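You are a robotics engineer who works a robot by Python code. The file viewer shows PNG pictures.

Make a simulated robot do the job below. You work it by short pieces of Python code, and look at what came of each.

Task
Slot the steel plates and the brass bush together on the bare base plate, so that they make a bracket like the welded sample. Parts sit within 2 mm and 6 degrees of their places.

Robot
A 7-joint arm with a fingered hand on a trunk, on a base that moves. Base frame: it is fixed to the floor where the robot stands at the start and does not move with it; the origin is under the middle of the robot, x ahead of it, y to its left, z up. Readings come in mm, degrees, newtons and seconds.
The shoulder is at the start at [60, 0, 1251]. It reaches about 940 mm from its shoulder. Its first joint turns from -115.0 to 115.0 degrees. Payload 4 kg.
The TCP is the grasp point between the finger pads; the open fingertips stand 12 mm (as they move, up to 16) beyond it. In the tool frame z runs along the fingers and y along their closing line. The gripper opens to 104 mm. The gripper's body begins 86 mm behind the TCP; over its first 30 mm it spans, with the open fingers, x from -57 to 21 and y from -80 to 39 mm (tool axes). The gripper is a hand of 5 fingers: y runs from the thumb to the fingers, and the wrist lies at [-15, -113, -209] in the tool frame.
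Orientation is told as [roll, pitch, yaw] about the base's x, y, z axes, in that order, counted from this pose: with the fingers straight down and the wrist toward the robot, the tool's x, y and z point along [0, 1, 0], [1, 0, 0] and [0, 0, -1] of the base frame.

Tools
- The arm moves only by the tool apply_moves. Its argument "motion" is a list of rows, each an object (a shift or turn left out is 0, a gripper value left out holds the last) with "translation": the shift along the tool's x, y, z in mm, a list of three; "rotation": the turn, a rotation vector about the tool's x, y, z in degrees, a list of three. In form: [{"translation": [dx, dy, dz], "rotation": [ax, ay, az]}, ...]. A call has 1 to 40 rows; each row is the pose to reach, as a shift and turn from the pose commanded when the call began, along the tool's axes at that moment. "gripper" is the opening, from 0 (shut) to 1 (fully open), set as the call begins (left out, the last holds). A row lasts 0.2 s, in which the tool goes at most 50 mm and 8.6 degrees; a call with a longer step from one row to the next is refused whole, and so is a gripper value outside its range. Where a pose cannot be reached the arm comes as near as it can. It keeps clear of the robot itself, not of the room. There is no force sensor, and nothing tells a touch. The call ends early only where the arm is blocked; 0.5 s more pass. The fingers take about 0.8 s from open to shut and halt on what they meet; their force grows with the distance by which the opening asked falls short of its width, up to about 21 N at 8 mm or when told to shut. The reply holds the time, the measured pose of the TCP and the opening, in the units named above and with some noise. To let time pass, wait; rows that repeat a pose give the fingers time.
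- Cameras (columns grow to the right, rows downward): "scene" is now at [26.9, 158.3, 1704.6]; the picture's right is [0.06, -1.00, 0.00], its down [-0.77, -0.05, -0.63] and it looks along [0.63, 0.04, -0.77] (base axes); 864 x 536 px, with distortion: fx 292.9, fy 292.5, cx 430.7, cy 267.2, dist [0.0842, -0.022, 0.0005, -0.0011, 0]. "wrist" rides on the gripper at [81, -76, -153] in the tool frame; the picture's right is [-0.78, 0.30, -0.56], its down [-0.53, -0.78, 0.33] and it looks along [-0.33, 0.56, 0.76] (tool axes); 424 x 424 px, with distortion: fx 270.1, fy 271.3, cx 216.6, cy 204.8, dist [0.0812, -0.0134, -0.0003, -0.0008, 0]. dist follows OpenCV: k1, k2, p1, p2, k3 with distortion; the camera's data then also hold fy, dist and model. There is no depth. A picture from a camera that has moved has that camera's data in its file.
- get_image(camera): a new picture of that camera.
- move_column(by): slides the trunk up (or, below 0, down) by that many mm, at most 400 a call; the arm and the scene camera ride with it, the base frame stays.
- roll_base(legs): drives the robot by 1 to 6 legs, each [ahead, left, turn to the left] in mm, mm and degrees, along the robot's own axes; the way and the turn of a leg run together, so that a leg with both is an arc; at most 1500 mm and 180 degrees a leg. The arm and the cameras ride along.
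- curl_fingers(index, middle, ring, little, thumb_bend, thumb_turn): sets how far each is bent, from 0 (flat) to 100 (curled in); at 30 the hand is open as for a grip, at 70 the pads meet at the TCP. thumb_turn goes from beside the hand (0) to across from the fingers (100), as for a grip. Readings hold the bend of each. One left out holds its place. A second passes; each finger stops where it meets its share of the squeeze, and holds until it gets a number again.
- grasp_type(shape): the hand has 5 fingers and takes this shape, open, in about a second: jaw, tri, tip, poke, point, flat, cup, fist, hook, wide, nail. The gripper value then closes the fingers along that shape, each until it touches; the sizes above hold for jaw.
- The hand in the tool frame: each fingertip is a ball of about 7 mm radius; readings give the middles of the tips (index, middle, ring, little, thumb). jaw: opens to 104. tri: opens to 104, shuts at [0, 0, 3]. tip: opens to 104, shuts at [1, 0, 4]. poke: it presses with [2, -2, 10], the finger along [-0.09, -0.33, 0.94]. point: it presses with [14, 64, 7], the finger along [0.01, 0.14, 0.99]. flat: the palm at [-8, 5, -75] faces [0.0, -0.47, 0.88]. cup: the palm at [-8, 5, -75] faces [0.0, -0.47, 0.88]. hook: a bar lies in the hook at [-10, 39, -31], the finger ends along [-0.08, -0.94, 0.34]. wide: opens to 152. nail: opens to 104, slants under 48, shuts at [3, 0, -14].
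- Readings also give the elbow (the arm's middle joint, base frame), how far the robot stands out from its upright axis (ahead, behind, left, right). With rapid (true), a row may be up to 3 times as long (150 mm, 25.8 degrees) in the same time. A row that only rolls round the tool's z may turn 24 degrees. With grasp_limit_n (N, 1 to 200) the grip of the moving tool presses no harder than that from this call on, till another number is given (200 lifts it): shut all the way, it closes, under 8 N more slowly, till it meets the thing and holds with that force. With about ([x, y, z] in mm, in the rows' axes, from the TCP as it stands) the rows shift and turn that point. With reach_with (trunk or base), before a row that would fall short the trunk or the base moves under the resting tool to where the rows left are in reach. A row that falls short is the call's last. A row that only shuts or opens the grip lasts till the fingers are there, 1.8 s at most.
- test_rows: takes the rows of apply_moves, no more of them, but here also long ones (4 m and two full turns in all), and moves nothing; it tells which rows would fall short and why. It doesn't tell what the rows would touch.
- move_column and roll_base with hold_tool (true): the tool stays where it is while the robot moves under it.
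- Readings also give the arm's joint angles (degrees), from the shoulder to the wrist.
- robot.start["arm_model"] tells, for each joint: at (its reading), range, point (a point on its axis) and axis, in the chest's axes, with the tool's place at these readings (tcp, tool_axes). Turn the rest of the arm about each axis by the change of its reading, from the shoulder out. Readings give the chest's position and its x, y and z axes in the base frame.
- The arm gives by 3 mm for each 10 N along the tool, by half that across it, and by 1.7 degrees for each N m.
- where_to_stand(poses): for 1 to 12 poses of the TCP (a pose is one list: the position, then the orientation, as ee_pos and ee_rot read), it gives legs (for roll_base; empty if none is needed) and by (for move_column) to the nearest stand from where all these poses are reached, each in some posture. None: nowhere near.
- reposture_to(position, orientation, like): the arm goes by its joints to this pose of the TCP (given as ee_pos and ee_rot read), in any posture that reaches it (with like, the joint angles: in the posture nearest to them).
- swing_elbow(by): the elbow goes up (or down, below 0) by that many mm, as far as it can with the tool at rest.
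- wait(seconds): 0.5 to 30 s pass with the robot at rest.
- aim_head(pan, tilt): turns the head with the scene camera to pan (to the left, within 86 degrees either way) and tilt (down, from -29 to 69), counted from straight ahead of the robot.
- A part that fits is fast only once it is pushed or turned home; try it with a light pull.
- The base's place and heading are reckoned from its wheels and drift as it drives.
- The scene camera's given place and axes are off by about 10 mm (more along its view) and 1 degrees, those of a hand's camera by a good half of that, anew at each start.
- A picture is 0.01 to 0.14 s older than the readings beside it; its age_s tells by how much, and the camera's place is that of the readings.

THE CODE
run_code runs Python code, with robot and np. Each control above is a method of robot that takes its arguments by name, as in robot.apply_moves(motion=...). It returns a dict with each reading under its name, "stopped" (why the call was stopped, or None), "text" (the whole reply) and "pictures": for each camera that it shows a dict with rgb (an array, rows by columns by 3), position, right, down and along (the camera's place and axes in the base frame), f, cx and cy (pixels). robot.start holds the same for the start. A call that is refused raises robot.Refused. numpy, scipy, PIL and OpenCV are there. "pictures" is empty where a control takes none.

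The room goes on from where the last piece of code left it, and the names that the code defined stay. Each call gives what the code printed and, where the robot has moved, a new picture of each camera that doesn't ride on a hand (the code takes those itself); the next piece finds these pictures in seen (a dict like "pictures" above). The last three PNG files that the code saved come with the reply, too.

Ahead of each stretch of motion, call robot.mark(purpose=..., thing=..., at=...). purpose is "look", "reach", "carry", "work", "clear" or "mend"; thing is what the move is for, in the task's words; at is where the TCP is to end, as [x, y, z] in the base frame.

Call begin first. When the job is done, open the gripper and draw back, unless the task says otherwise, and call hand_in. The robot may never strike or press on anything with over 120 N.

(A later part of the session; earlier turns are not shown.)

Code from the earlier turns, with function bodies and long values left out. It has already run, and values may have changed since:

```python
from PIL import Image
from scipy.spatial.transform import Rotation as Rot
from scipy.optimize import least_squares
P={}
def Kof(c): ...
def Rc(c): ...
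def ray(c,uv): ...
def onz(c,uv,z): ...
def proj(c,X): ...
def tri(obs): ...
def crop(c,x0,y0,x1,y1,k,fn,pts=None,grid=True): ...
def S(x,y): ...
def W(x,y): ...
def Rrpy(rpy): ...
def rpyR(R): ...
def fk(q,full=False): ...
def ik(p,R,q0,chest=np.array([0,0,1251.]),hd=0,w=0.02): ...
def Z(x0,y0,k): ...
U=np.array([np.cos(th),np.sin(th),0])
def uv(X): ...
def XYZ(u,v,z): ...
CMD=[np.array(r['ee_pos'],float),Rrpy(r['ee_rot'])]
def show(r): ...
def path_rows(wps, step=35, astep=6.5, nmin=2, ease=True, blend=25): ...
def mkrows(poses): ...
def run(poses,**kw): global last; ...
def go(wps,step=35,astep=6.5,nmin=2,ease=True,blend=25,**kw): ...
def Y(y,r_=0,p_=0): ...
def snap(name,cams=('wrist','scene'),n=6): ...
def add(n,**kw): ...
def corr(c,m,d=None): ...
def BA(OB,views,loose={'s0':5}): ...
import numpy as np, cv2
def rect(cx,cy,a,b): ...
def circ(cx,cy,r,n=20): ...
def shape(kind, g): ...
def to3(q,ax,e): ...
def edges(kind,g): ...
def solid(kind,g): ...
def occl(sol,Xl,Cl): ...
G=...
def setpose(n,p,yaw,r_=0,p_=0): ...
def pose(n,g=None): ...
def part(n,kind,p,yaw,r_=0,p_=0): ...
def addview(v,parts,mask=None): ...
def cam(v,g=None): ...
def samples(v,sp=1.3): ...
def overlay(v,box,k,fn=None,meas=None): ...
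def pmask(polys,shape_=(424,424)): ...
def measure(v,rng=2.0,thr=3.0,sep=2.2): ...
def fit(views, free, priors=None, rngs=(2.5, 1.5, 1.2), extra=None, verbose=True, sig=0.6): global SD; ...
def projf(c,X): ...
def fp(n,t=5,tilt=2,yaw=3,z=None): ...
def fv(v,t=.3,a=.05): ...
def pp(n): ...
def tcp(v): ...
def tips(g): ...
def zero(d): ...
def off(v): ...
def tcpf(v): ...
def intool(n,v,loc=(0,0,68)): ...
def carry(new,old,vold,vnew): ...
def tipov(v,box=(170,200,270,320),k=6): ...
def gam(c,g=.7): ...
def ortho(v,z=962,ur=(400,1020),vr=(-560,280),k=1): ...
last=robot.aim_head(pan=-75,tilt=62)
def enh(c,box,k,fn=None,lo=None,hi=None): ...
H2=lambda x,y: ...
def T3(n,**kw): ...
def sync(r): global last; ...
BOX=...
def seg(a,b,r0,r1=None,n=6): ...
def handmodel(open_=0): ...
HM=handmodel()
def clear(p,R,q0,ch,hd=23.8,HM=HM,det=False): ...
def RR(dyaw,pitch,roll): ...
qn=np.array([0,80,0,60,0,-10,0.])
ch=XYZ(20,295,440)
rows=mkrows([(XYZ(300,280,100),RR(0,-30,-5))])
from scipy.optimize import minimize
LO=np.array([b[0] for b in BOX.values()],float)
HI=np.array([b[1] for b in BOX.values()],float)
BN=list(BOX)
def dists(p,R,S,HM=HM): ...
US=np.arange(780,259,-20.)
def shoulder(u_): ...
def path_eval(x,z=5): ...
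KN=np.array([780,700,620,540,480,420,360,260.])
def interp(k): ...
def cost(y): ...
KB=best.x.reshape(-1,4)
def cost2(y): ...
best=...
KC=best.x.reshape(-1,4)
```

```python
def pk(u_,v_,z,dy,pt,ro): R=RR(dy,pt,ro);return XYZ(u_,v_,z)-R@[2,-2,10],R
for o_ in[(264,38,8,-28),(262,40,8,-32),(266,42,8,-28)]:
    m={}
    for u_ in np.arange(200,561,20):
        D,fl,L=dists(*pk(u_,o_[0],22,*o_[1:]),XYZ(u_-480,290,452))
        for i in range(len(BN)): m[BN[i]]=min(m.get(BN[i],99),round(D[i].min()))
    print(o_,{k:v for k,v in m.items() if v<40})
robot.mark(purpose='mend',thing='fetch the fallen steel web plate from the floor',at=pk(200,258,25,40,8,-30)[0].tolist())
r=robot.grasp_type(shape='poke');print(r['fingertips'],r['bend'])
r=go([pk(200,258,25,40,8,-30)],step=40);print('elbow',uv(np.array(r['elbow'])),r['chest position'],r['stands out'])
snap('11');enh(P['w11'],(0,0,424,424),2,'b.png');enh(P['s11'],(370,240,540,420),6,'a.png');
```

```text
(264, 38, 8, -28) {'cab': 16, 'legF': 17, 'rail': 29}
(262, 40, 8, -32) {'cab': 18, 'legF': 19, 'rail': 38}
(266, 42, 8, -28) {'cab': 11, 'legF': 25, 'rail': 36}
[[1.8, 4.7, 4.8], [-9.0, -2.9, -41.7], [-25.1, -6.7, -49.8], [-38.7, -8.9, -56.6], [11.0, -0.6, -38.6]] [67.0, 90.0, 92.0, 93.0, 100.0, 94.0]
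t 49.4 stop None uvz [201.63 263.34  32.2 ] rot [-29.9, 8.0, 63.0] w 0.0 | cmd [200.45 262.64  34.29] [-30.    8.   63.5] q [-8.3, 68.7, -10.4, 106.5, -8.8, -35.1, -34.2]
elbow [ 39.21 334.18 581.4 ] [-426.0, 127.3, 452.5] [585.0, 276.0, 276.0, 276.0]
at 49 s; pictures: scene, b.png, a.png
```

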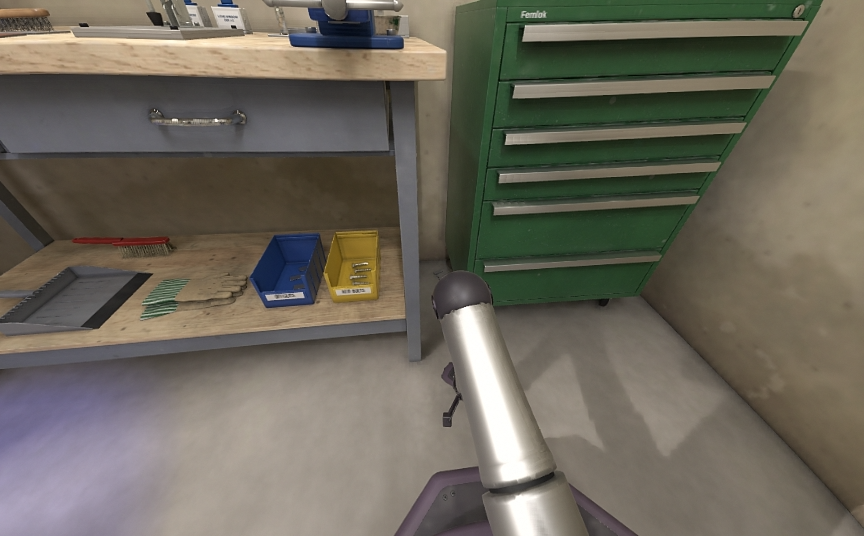

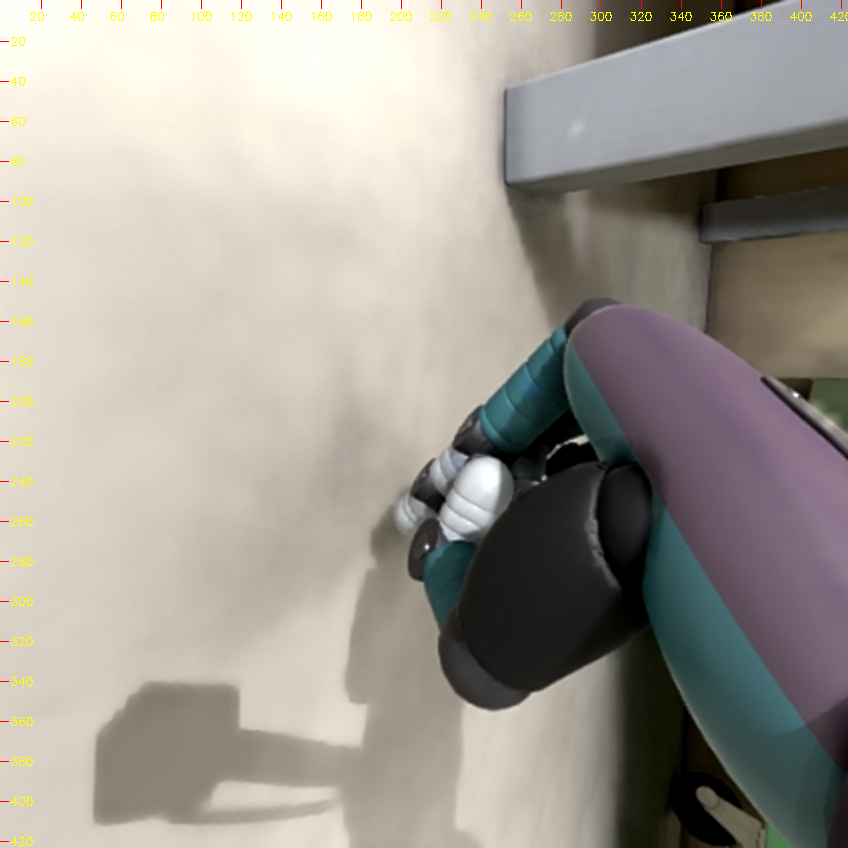

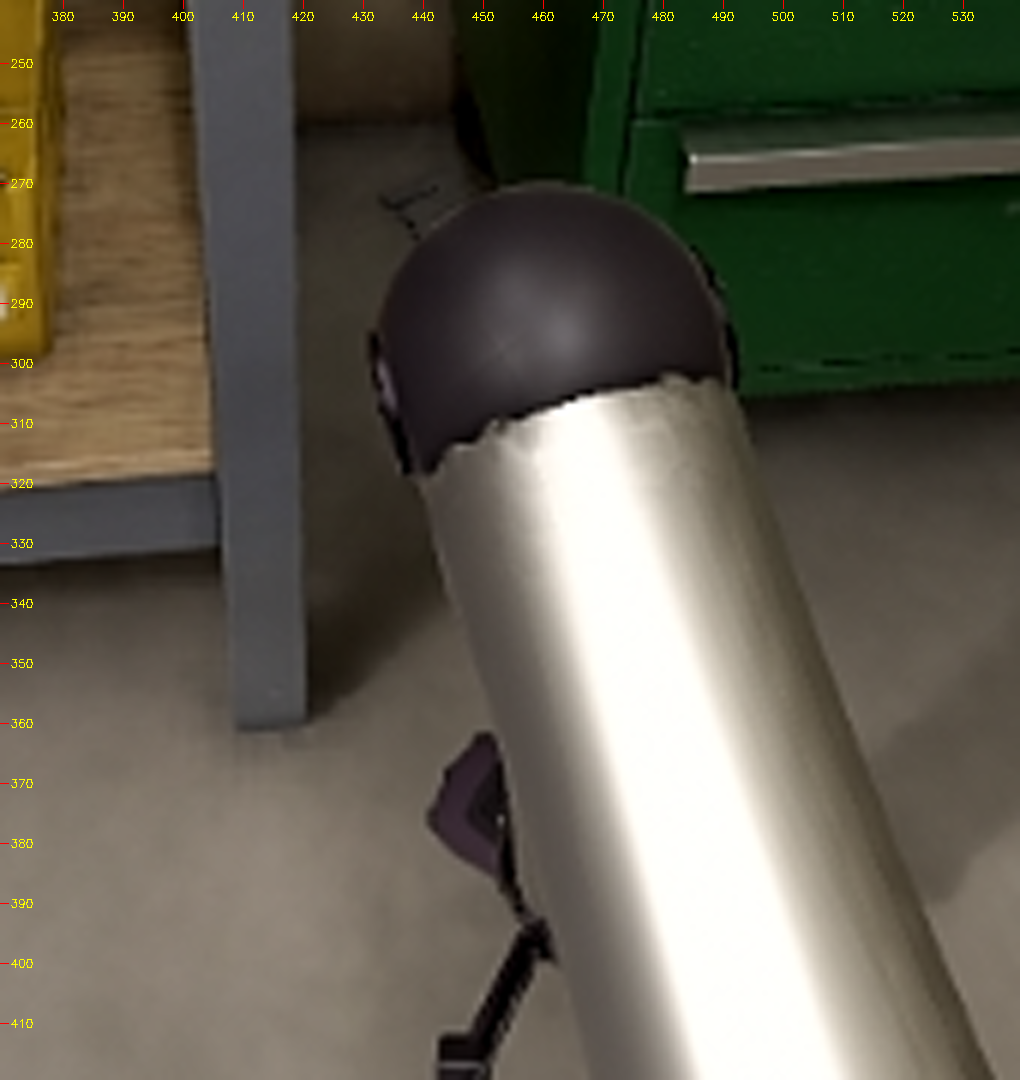

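```python
def chest():
    return np.array(last['chest position']),np.array(last['chest axes']).T
def ikv(p,R,ev,q0=None):
    ch,Rb=chest();q0=np.array(last['joint angles']) if q0 is None else q0
    def f(q):
        a,b,pts=fk(q,True);return np.r_[Rb@a+ch-p,200*Rot.from_matrix(Rb@b@R.T).as_rotvec(),.3*(uv(Rb@pts[3]+ch)[1]-ev)]
    o=least_squares(f,q0);return o.x,np.linalg.norm(o.fun)
q,e=ikv(CMD[0],CMD[1],276);print(q,e)
r=robot.reposture_to(position=CMD[0].tolist(),orientation=rpyR(CMD[1]).tolist(),like=q.tolist());last=r;show(r);print('elbow',uv(np.array(r['elbow'])))
```

```text
[  2.18  67.62   0.47 106.96  -2.97 -34.39 -50.91] 2.2319123222832134e-12
t 50.4 stop None uvz [200.24 263.4   34.7 ] rot [-30.0, 8.1, 63.5] w 0.0 | cmd [200.45 262.64  34.29] [-30.    8.   63.5] q [0.9, 67.2, -0.8, 107.2, -3.6, -34.2, -49.1]
elbow [ 41.96 282.83 584.5 ]
at 50 s; pictures: scene
```

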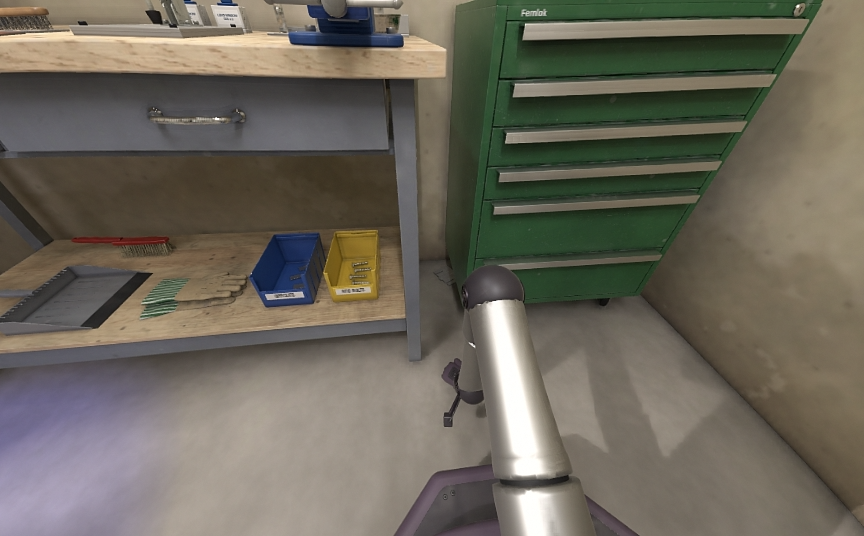

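```python
print('cam',uv(cam('w11')['position']),'leg foot',uv(onz(cam('w11'),[W(506,184),W(505,89),W(702,243)],0)))
def roll(legs,**kw):
    global last
    b0=np.array(last['robot x, y, heading']);r=robot.roll_base(legs=legs,**kw);b1=np.array(r['robot x, y, heading'])
    if not kw.get('hold_tool'):
        Rz=Rot.from_euler('z',b1[2]-b0[2],degrees=True).as_matrix();CMD[0]=Rz@(CMD[0]-[b0[0],b0[1],0])+[b1[0],b1[1],0];CMD[1]=Rz@CMD[1]
    last=r;show(r);print('base',uv(np.r_[b1[:2],0]),b1[2],'elbow',uv(np.array(r['elbow'])))
    if r['stopped']: print(r['text'])
    return r
r=roll([[200,3,0]])
snap('12');print('cam',uv(cam('w12')['position']))
enh(P['w12'],(0,0,424,424),2,'b.png');enh(P['s12'],(370,280,560,500),5,'a.png');
```

```text
cam [ 61.72 334.4  137.47] leg foot [[324.4  387.17   0.  ]
 [323.47 428.67   0.  ]
 [845.05 382.89   0.  ]]
t 51.8 stop None uvz [403.19 266.97  33.3 ] rot [-29.8, 8.2, 63.5] w 0.0 | cmd [398.86 272.41  34.29] [-30.    8.   63.6] q [1.0, 67.1, -0.7, 107.2, -3.7, -34.2, -49.0]
base [-141.01  294.12    0.  ] 23.9 elbow [241.1  285.65 588.2 ]
cam [261.86 336.71 139.26]
at 52 s; pictures: scene, b.png, a.png
```

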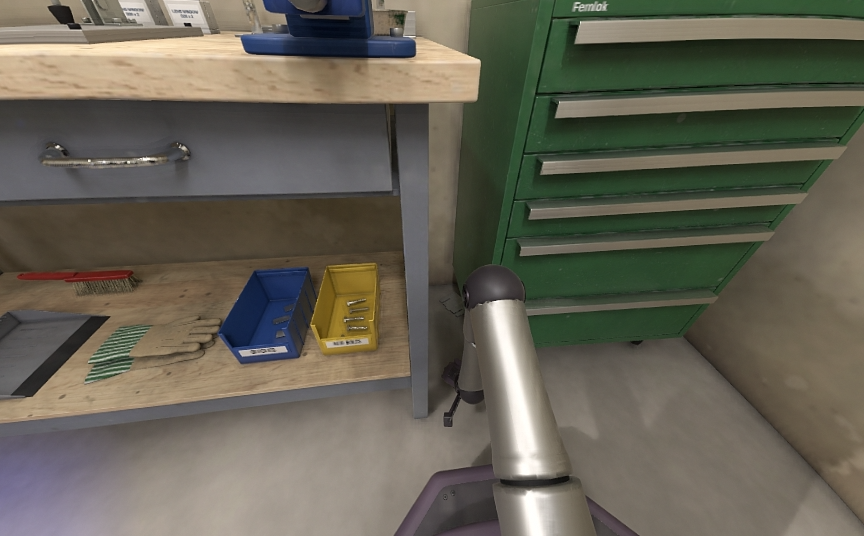

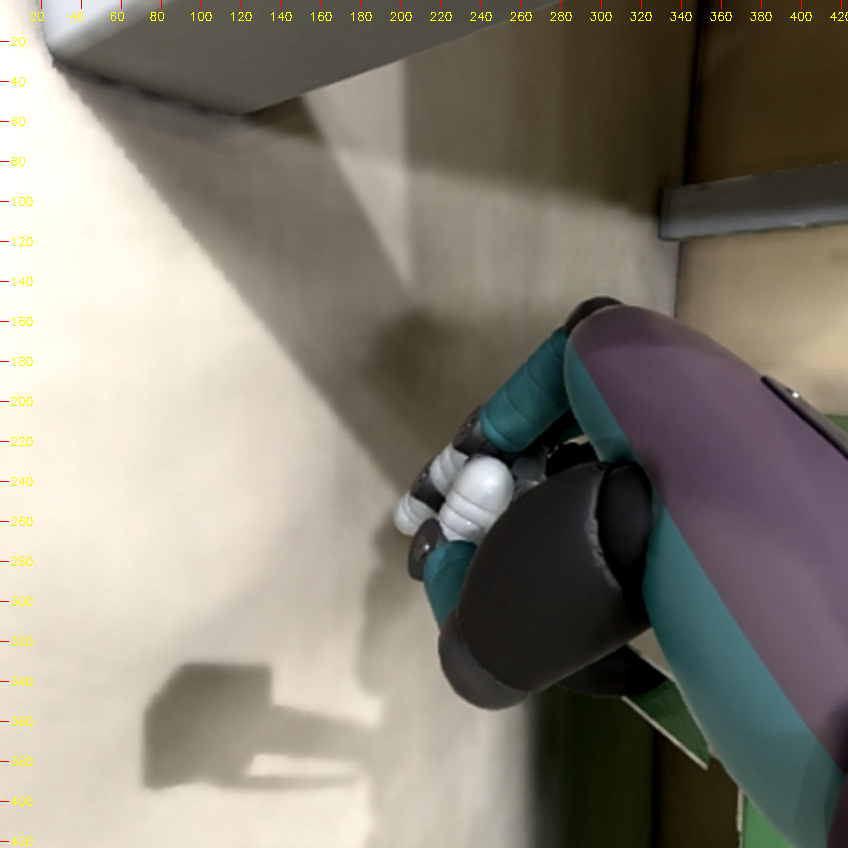

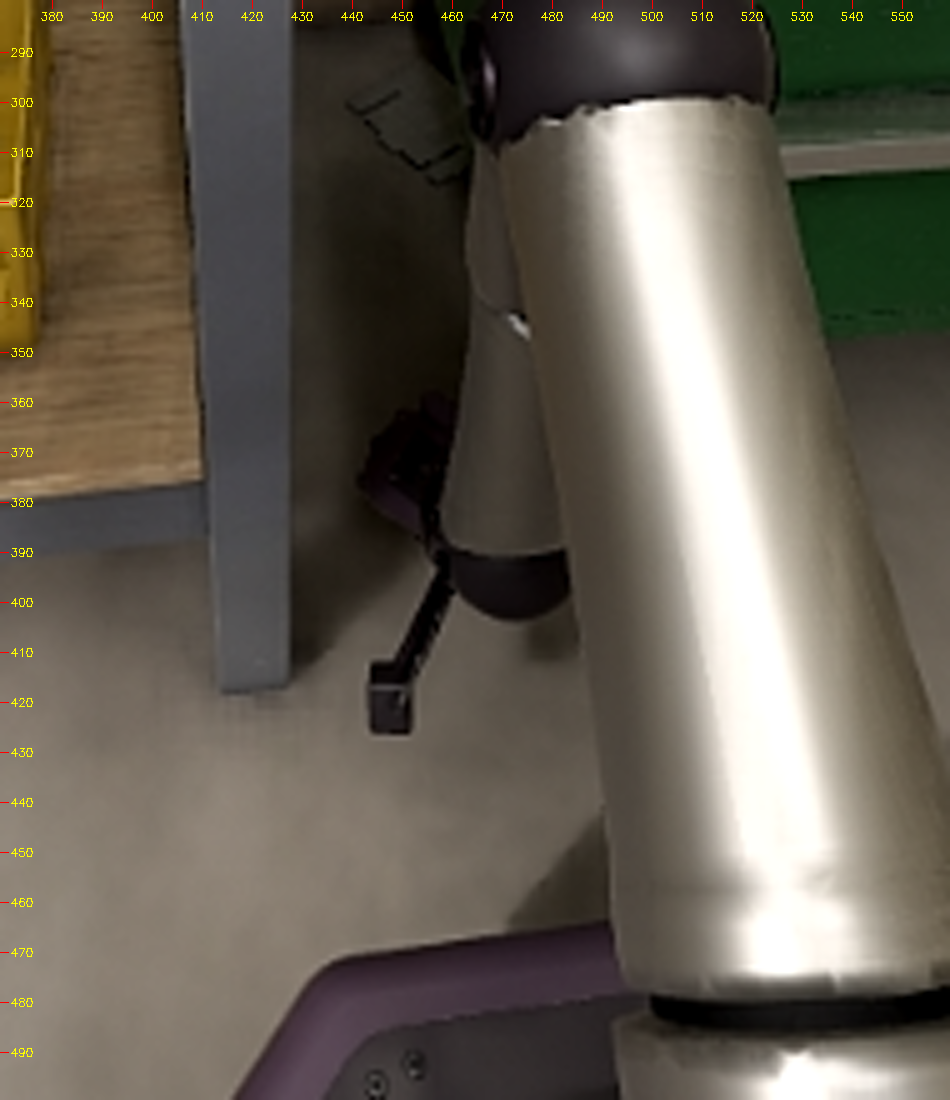

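```python
print('leg foot',uv(onz(cam('w12'),[W(53,62),W(243,115),W(659,240)],0)))
CMD[0]=CMD[0]+(tcp('w12')[0]+np.array(last['ee_pos']))/2-CMD[0]
def roll(legs,**kw):
    global last
    e0=np.array(last['ee_pos']);h0=last['robot x, y, heading'][2];r=robot.roll_base(legs=legs,**kw);b1=np.array(r['robot x, y, heading'])
    if not kw.get('hold_tool'):
        Rz=Rot.from_euler('z',b1[2]-h0,degrees=True).as_matrix();d=np.array(r['ee_pos'])-e0;d[2]=0;CMD[0]=CMD[0]+d;CMD[1]=Rz@CMD[1]
    last=r;show(r);print('base',uv(np.array(r['chest position'])),b1[2],'elbow',uv(np.array(r['elbow'])))
    if r['stopped']: print(r['text'])
    return r
r=roll([[160,6,0]])
snap('13');print('cam',uv(cam('w13')['position']),'wrist',uv(CMD[0]+CMD[1]@[-15,-113,-209]))
enh(P['w13'],(0,0,424,424),2,'b.png');enh(P['s13'],(370,280,560,500),5,'a.png',0,140);
```

```text
leg foot [[324.05 386.2    0.  ]
 [369.47 387.57   0.  ]
 [832.05 382.93   0.  ]]
t 53.4 stop None uvz [563.98 274.37  33.9 ] rot [-29.8, 8.1, 63.5] w 0.0 | cmd [563.56 273.92  33.76] [-30.    8.   63.2] q [1.0, 67.2, -0.7, 107.2, -3.7, -34.2, -49.0]
base [ 22.95 297.31 451.7 ] 23.5 elbow [404.58 293.74 586.1 ]
cam [423.35 343.25 140.07] wrist [439.19 289.6  236.15]
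at 53 s; pictures: scene, b.png, a.png
```

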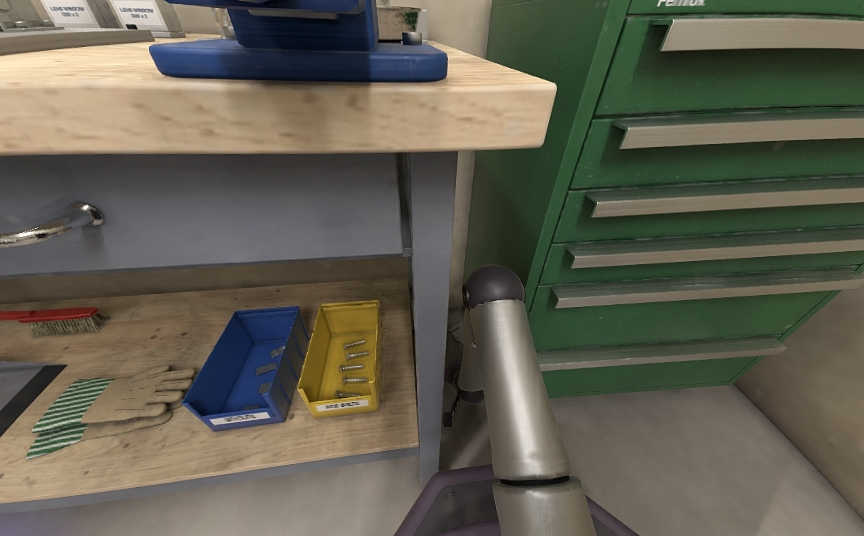

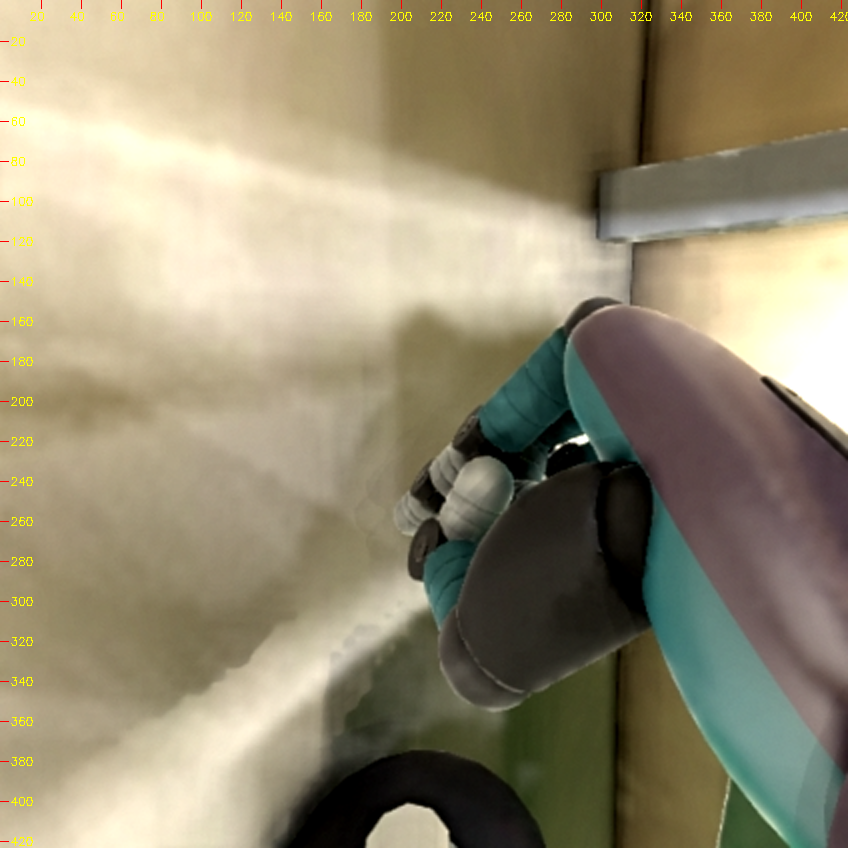

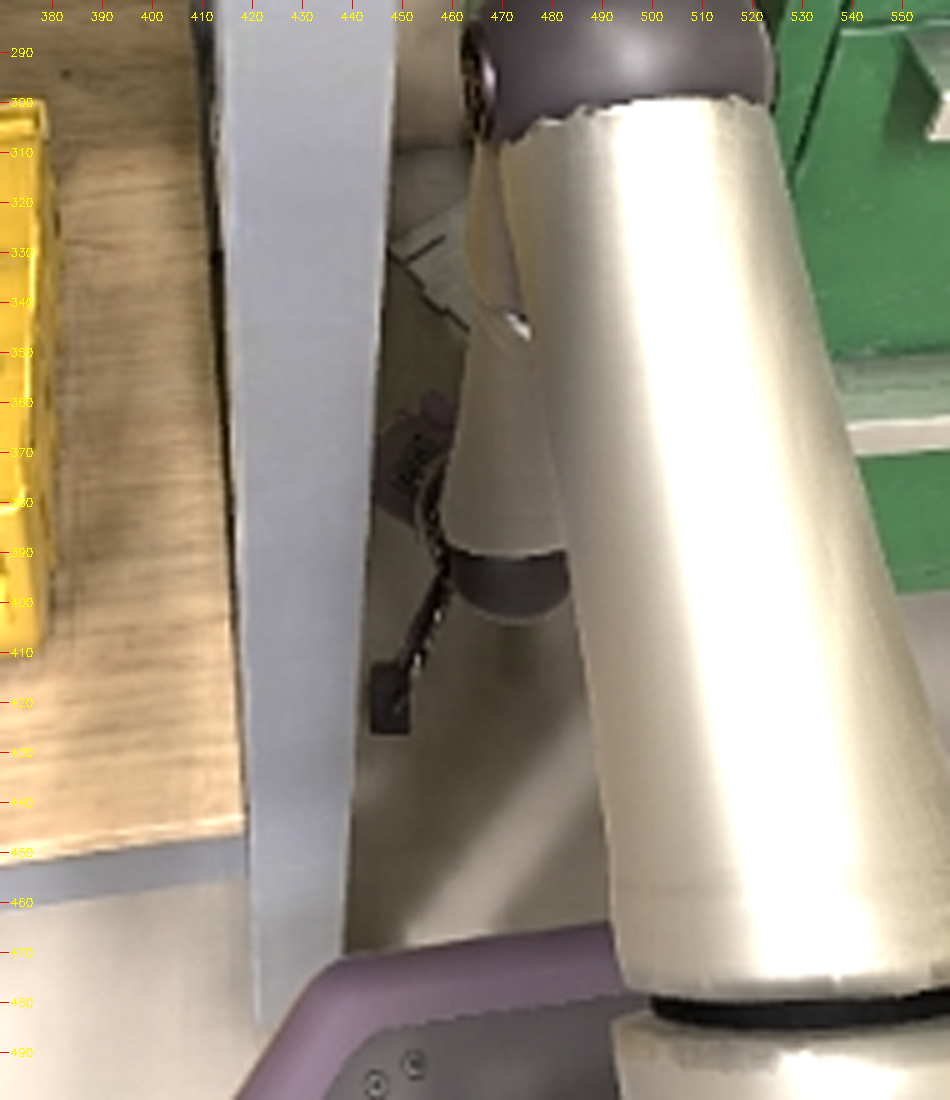

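```python
def chk(poses,HM=HM):
    S=np.array(last['chest position'])+60*U;m={}
    for p,R in poses:
        D,fl,L=dists(p,R,S,HM)
        for i in range(len(BN)): m[BN[i]]=min(m.get(BN[i],99),round(D[i].min()))
        m['floor']=min(m.get('floor',99),round(fl.min()))
    print({k:v for k,v in m.items() if v<45})
ps=path_rows([pk(620,272,22,24,-4,-28),pk(690,266,22,16,-10,-28)],step=20);chk(ps)
r=run(ps);print('elbow',uv(np.array(r['elbow'])))
snap('14');enh(P['w14'],(0,0,424,424),2,'b.png');
```

```text
{'cab': 22, 'legF': 33, 'rail': 25}
t 55.8 stop None uvz [690.54 268.52  32.3 ] rot [-27.9, -10.0, 39.8] w 0.0 | cmd [689.46 268.89  31.97] [-28.  -10.   39.5] q [-0.9, 75.7, 0.6, 86.7, 17.7, -37.0, -42.1]
elbow [419.55 302.82 538.1 ]
at 56 s; pictures: scene, b.png
```

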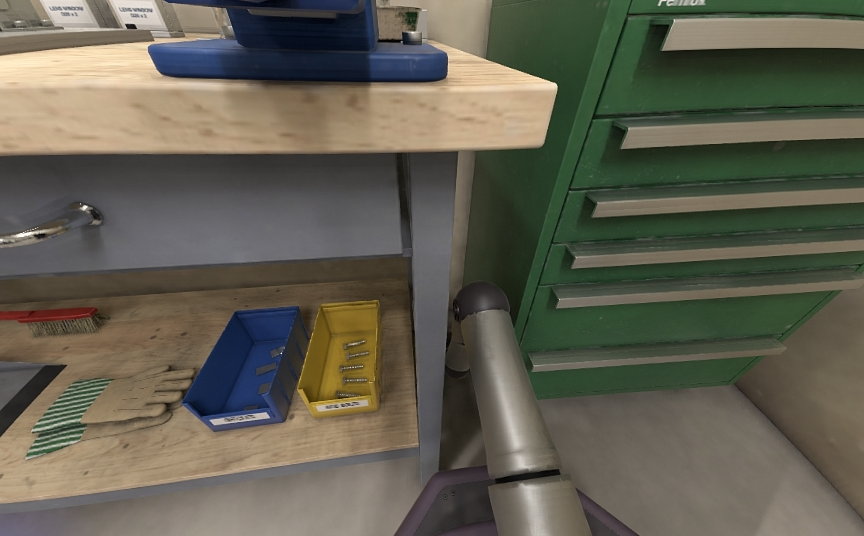

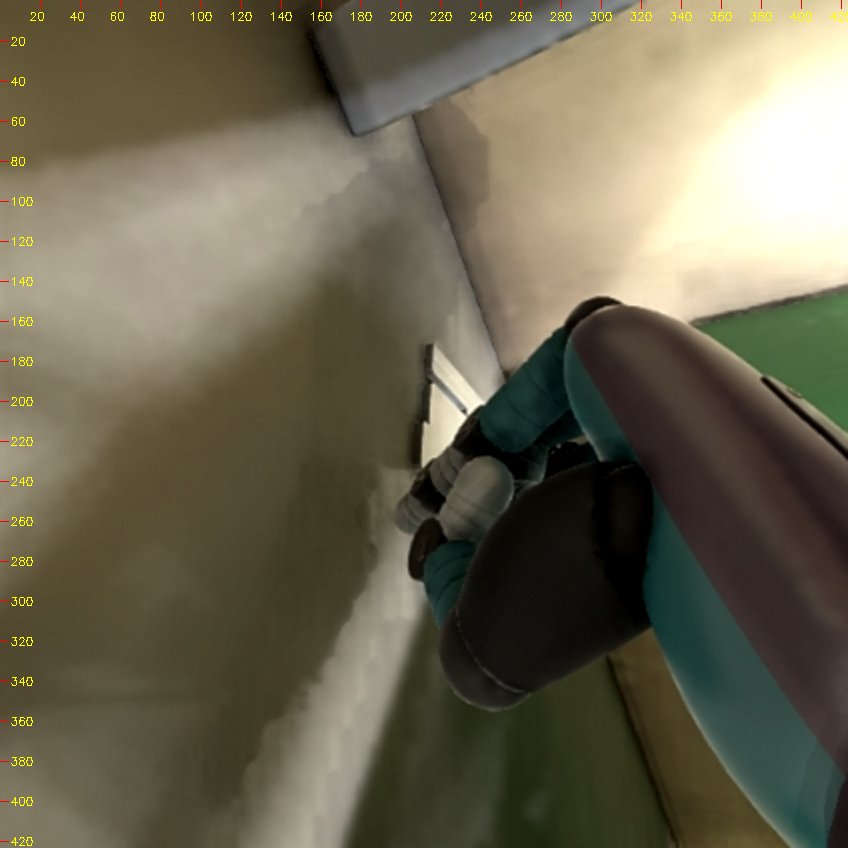

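```python
part('webF','web',XYZ(800.5,173.6,2.5),143.5,0,90)
mpk=pmask([[(195,255),(210,232),(232,205),(282,155),(310,145),(424,190),(424,424),(370,424),(300,330),(250,358),(215,335),(202,285)]])
addview('w14',['webF'],mpk);addview('w10',['webF'],pmask([[(200,200),(222,168),(270,55),(424,0),(424,424),(200,424)]]))
Image.fromarray(np.hstack([overlay('w14',(180,150,270,260),8),overlay('w10',(190,60,280,170),8)])).save('a.png')
print(uv(onz(cam('w14'),[W(433,344),W(467,413)],5)))
```

```text
[[810.94 279.48   5.  ]
 [817.56 229.91   5.  ]]
at 56 s; pictures: a.png
```

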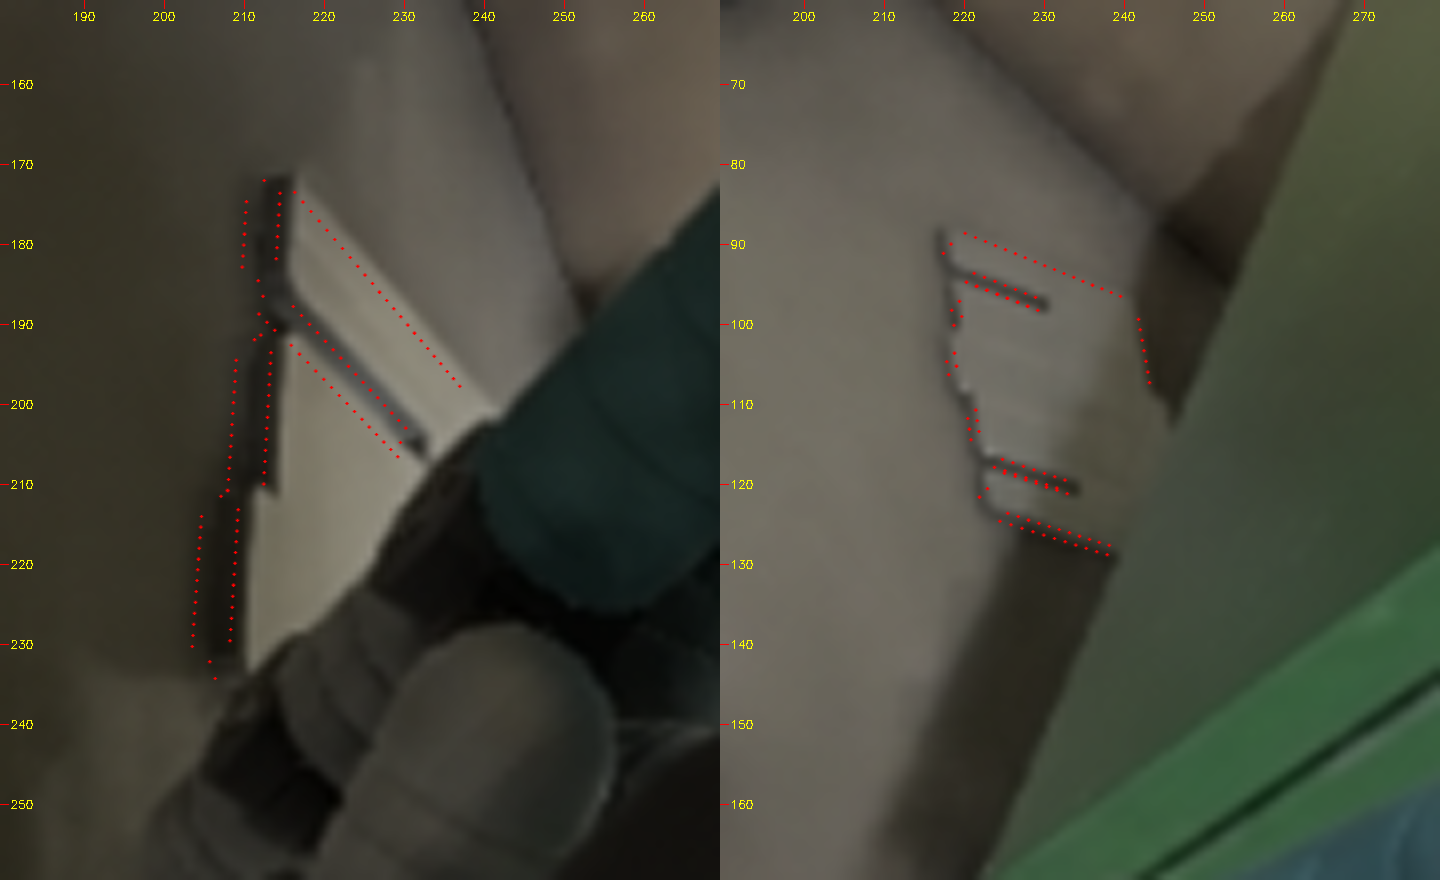

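```python
TIP=np.array([1.8,4.7,4.8])
def pb_(u_,v_,z,dy,pt,ro): R=RR(dy,pt,ro);return XYZ(u_,v_,z)-R@TIP,R
def tipw(r): return uv(np.array(r['ee_pos'])+Rrpy(r['ee_rot'])@r['fingertips'][0])
ps=path_rows([pb_(766,237,28,16,-10,-30),pb_(766,237,8,16,-10,-30)],step=12,blend=8);chk(ps)
robot.mark(purpose='mend',thing='draw the fallen steel web plate out from under the cabinet',at=ps[-1][0].tolist())
r=run(ps);print('elbow',uv(np.array(r['elbow'])),'tip',tipw(r),r['fingertips'][0],r['bend'])
snap('15',('wrist',));addview('w15',['webF'],mpk)
overlay('w15',(120,130,320,360),4,'a.png');
```

```text
{'cab': 6, 'casterR': 31, 'legF': 34, 'rail': 32, 'floor': 28}
t 58.2 stop None uvz [763.62 236.96  15.1 ] rot [-30.2, -10.0, 40.0] w 0.0 | cmd [760.47 236.29  12.16] [-30.  -10.   39.5] q [-0.1, 83.6, -2.8, 67.8, 20.2, -26.6, -45.6]
elbow [430.14 299.09 491.8 ] tip [762.29 238.47  11.28] [3.4, -1.5, 2.2] [71.0, 93.0, 95.0, 96.0, 100.0, 100.0]
at 58 s; pictures: scene, a.png
```

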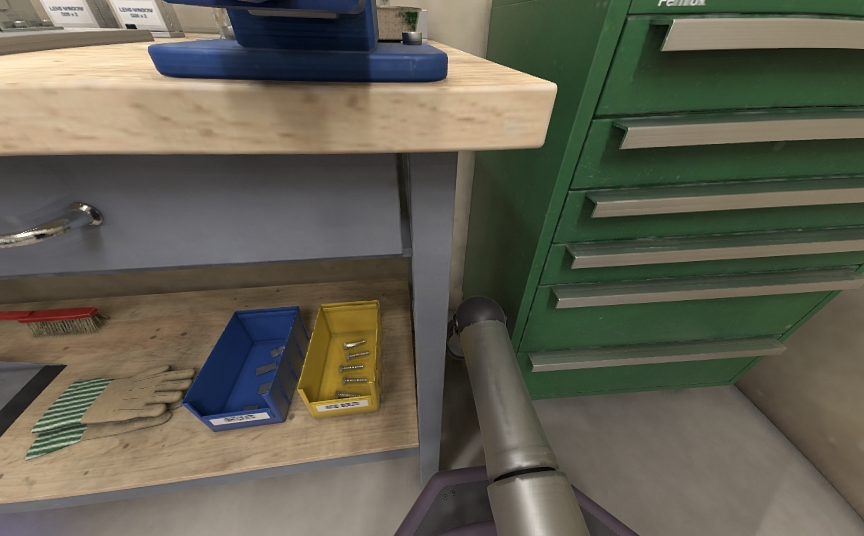

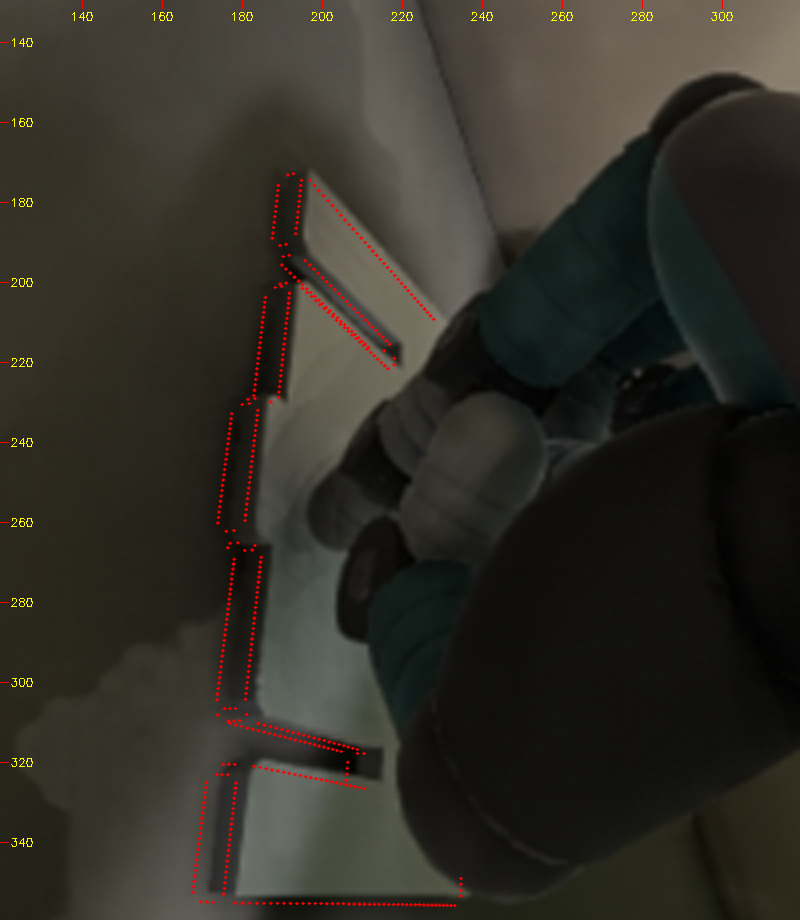

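```python
ps=path_rows([pb_(740,265,7,16,-10,-29),pb_(700,274,7,16,-10,-28)],step=10,blend=10);chk(ps)
r=run(ps);print('elbow',uv(np.array(r['elbow'])),'tip',tipw(r),r['fingertips'][0],r['bend'])
snap('16',('wrist',));addview('w16',['webF'],mpk)
Image.fromarray(np.hstack([enh(P['w15'],(120,130,320,400),4,None,0,130),enh(P['w16'],(120,130,320,400),4,None,0,130)])).save('a.png')
```

```text
{'cab': 9, 'casterR': 32, 'legF': 34, 'rail': 27, 'floor': 27}
t 60.8 stop None uvz [696.28 273.44  11.2 ] rot [-28.2, -10.0, 40.0] w 0.0 | cmd [694.52 273.12  11.19] [-28.  -10.   39.5] q [-1.2, 79.8, 1.0, 82.8, 18.2, -37.6, -42.9]
elbow [425.8  306.43 517.  ] tip [694.9  275.07   7.45] [3.4, -1.5, 2.2] [71.0, 93.0, 95.0, 96.0, 100.0, 100.0]
at 61 s; pictures: scene, a.png
```

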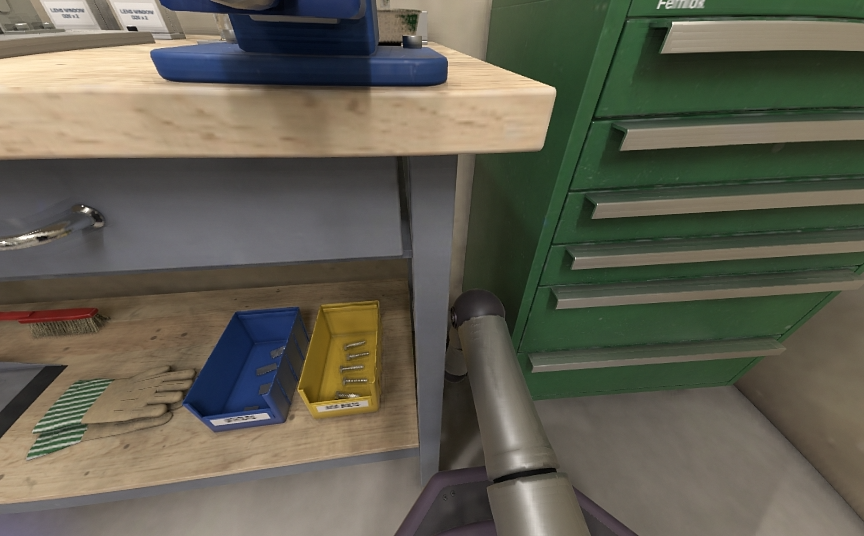

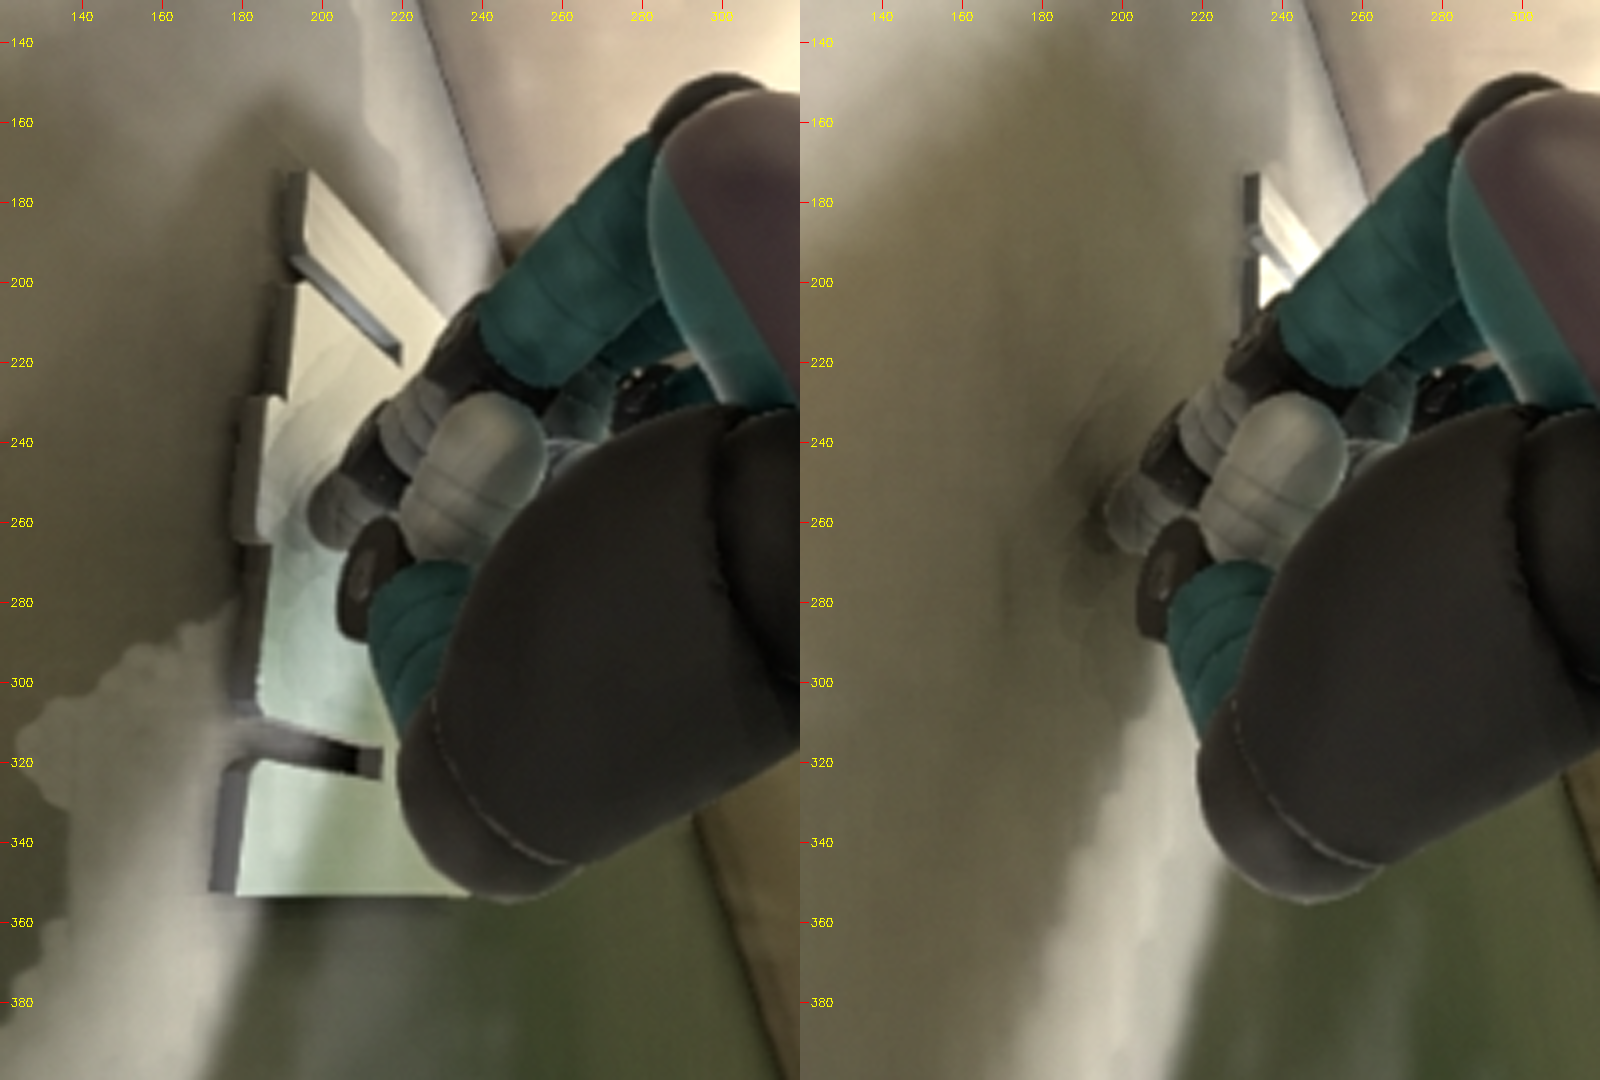

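```python
G['w15_2']=G['w16_2']=G['w14_2']=-1.5
M=fit(['w15'],{**{k:3 for k in['webF.x','webF.y','webF.rz']},**fv('w15',1.5,.15)},rngs=(3,2,1.3));pp('webF');print([round(G['w15_%d'%i],2) for i in range(6)])
pF,RF=pose('webF')
for nm,l in[('near slot mouth',(0,-40,90)),('near slot end',(0,-40,45)),('far mouth',(0,40,90)),('far end',(0,40,45)),('com',(0,0,44))]: print(nm,uv(pF+RF@l))
G['w16_2']=G['w15_2']
a=overlay('w16',(200,150,280,230),8)
T3('hub',w11=W(707,795),w13=W(412,862))
print(uv(onz(cam('w11'),[W(672,815)],0)),uv(onz(cam('w10'),[(219,186),(223,189),(247,89)],0)),uv(onz(cam('s11'),[(603,306.5)],0)))
Image.fromarray(np.hstack([a,enh(P['w11'],(320,344,400,424),8),enh(P['w12'],(250,300,330,380),8)])).save('a.png')
```

```text
{'w15': (339, 0.11)}
webF uvz [801.92 173.76   2.5 ] rpy [  0.    90.   144.01] sd [1.36 1.43 0.   0.   0.   0.17]
[np.float64(-0.31), np.float64(-0.18), np.float64(-1.23), np.float64(0.04), np.float64(0.05), np.float64(-0.01)]
near slot mouth [790.68 271.61   2.5 ]
near slot end [813.53 232.84   2.5 ]
far mouth [721.76 230.99   2.5 ]
far end [744.61 192.22   2.5 ]
com [779.58 211.67   2.5 ]
hub [566.92 -25.7   28.88] [[-26.0, -64.8], [15.2, 158.9]]
[[ 833.29 -450.08    0.  ]] [[513.02 158.73   0.  ]
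 [512.9  145.37   0.  ]
 [914.36 196.07   0.  ]] [[ 510.62 -414.66    0.  ]]
at 61 s; pictures: a.png
```

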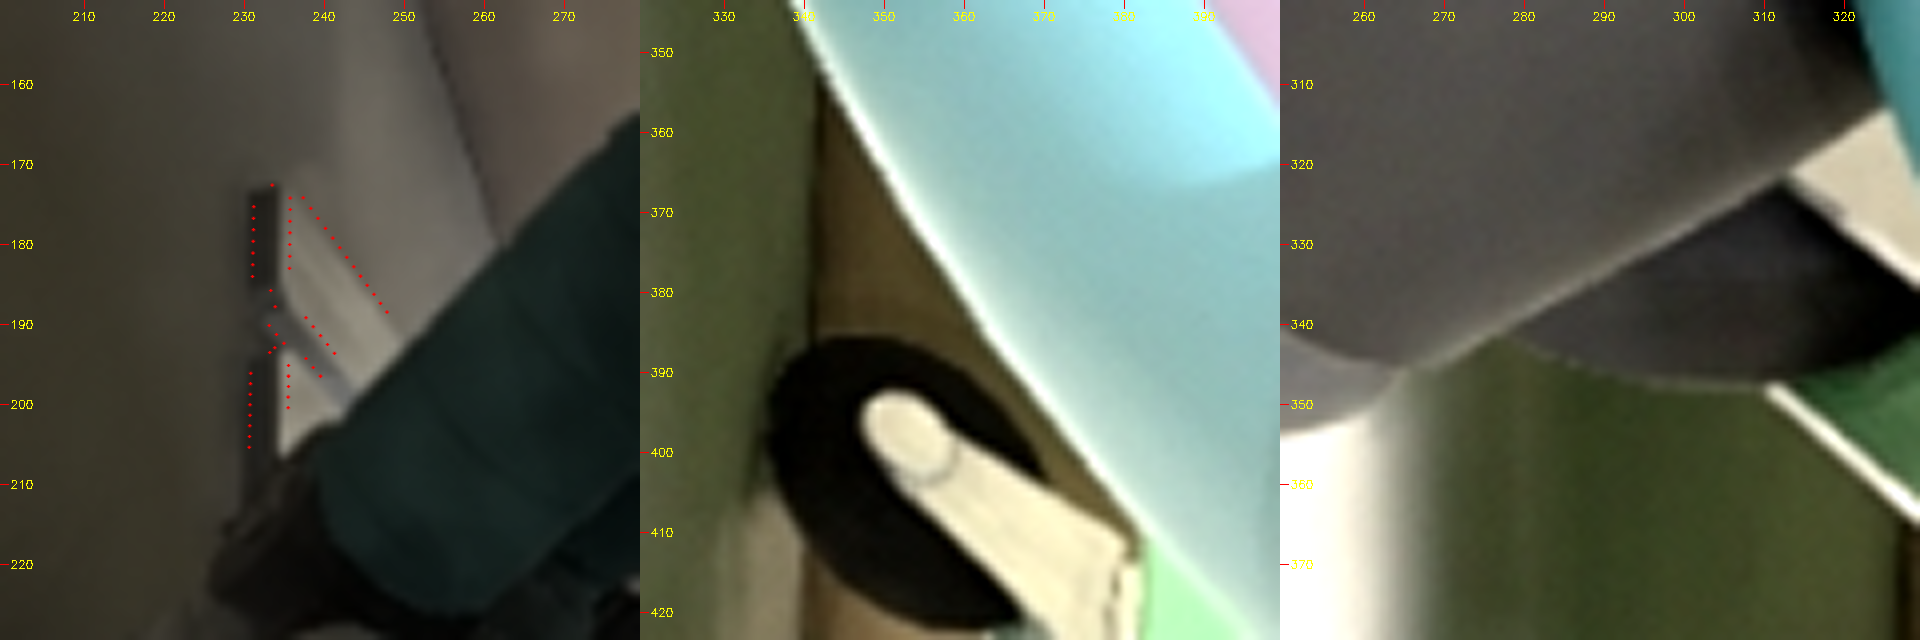

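```python
BOX['casterF']=([462,120,0],[570,178,120]);BOX['casterR']=([780,120,0],[888,178,120])
LO=np.array([b[0] for b in BOX.values()],float);HI=np.array([b[1] for b in BOX.values()],float)
TIP=np.array([3.4,-1.5,2.2])
sp=uv(pF+RF@[0,40,76]);print(sp)
for o_ in[(22,-8,-40),(15,-15,-40),(10,-20,-36),(20,-10,-45)]:
    print(o_,end=' ');chk([pb_(sp[0],sp[1],z,*o_) for z in(10,20)])
```

```text
[728.87 218.93   2.5 ]
(22, -8, -40) {'cab': 1, 'casterR': 43, 'floor': 27}
(15, -15, -40) {'cab': 4, 'floor': 21}
(10, -20, -36) {'cab': -1, 'rail': 44, 'floor': 19}
(20, -10, -45) {'cab': 10, 'rail': 42, 'floor': 23}
at 61 s; pictures: none, as the robot has not moved
```

```python
O1=(18,-12,-46)
ps=path_rows([pb_(703,268,24,16,-10,-31),pb_(sp[0]-.5,sp[1]-.3,24,*O1),pb_(sp[0]-.5,sp[1]-.3,5.5,*O1)],step=12,astep=3,blend=8);chk(ps)
r=run(ps);print('elbow',uv(np.array(r['elbow'])),'tip',tipw(r),r['fingertips'][0],r['bend'])
snap('17',('wrist',));addview('w17',['webF'],mpk)
M=fit(['w17'],fv('w17',2,.15),rngs=(4,2,1.3));print([round(G['w17_%d'%i],2) for i in range(6)])
p,R=tcpf('w17');print('tip in plate',RF.T@(p+R@r['fingertips'][0]-pF))
Image.fromarray(np.hstack([enh(P['w17'],(150,150,280,340),6,None,0,130),overlay('w17',(150,150,280,340),6)])).save('a.png')
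```

```text
{'cab': 12, 'legF': 31, 'rail': 25, 'floor': 16}
t 63.3 stop None uvz [731.44 219.11  15.  ] rot [-46.1, -12.4, 41.6] w 0.0 | cmd [729.22 218.08   9.7 ] [-46.  -12.   41.5] q [-6.9, 87.2, -8.2, 73.3, 30.9, -44.8, -53.5]
elbow [429.3  344.05 471.5 ] tip [730.76 219.56  11.26] [3.0, -1.3, 2.0] [71.0, 93.0, 95.0, 96.0, 100.0, 100.0]
{'w17': (292, 0.12)}
[np.float64(-0.29), np.float64(0.06), np.float64(-0.03), np.float64(0.05), np.float64(0.11), np.float64(0.04)]
tip in plate [-9.22 38.47 75.71]
at 63 s; pictures: scene, a.png
```

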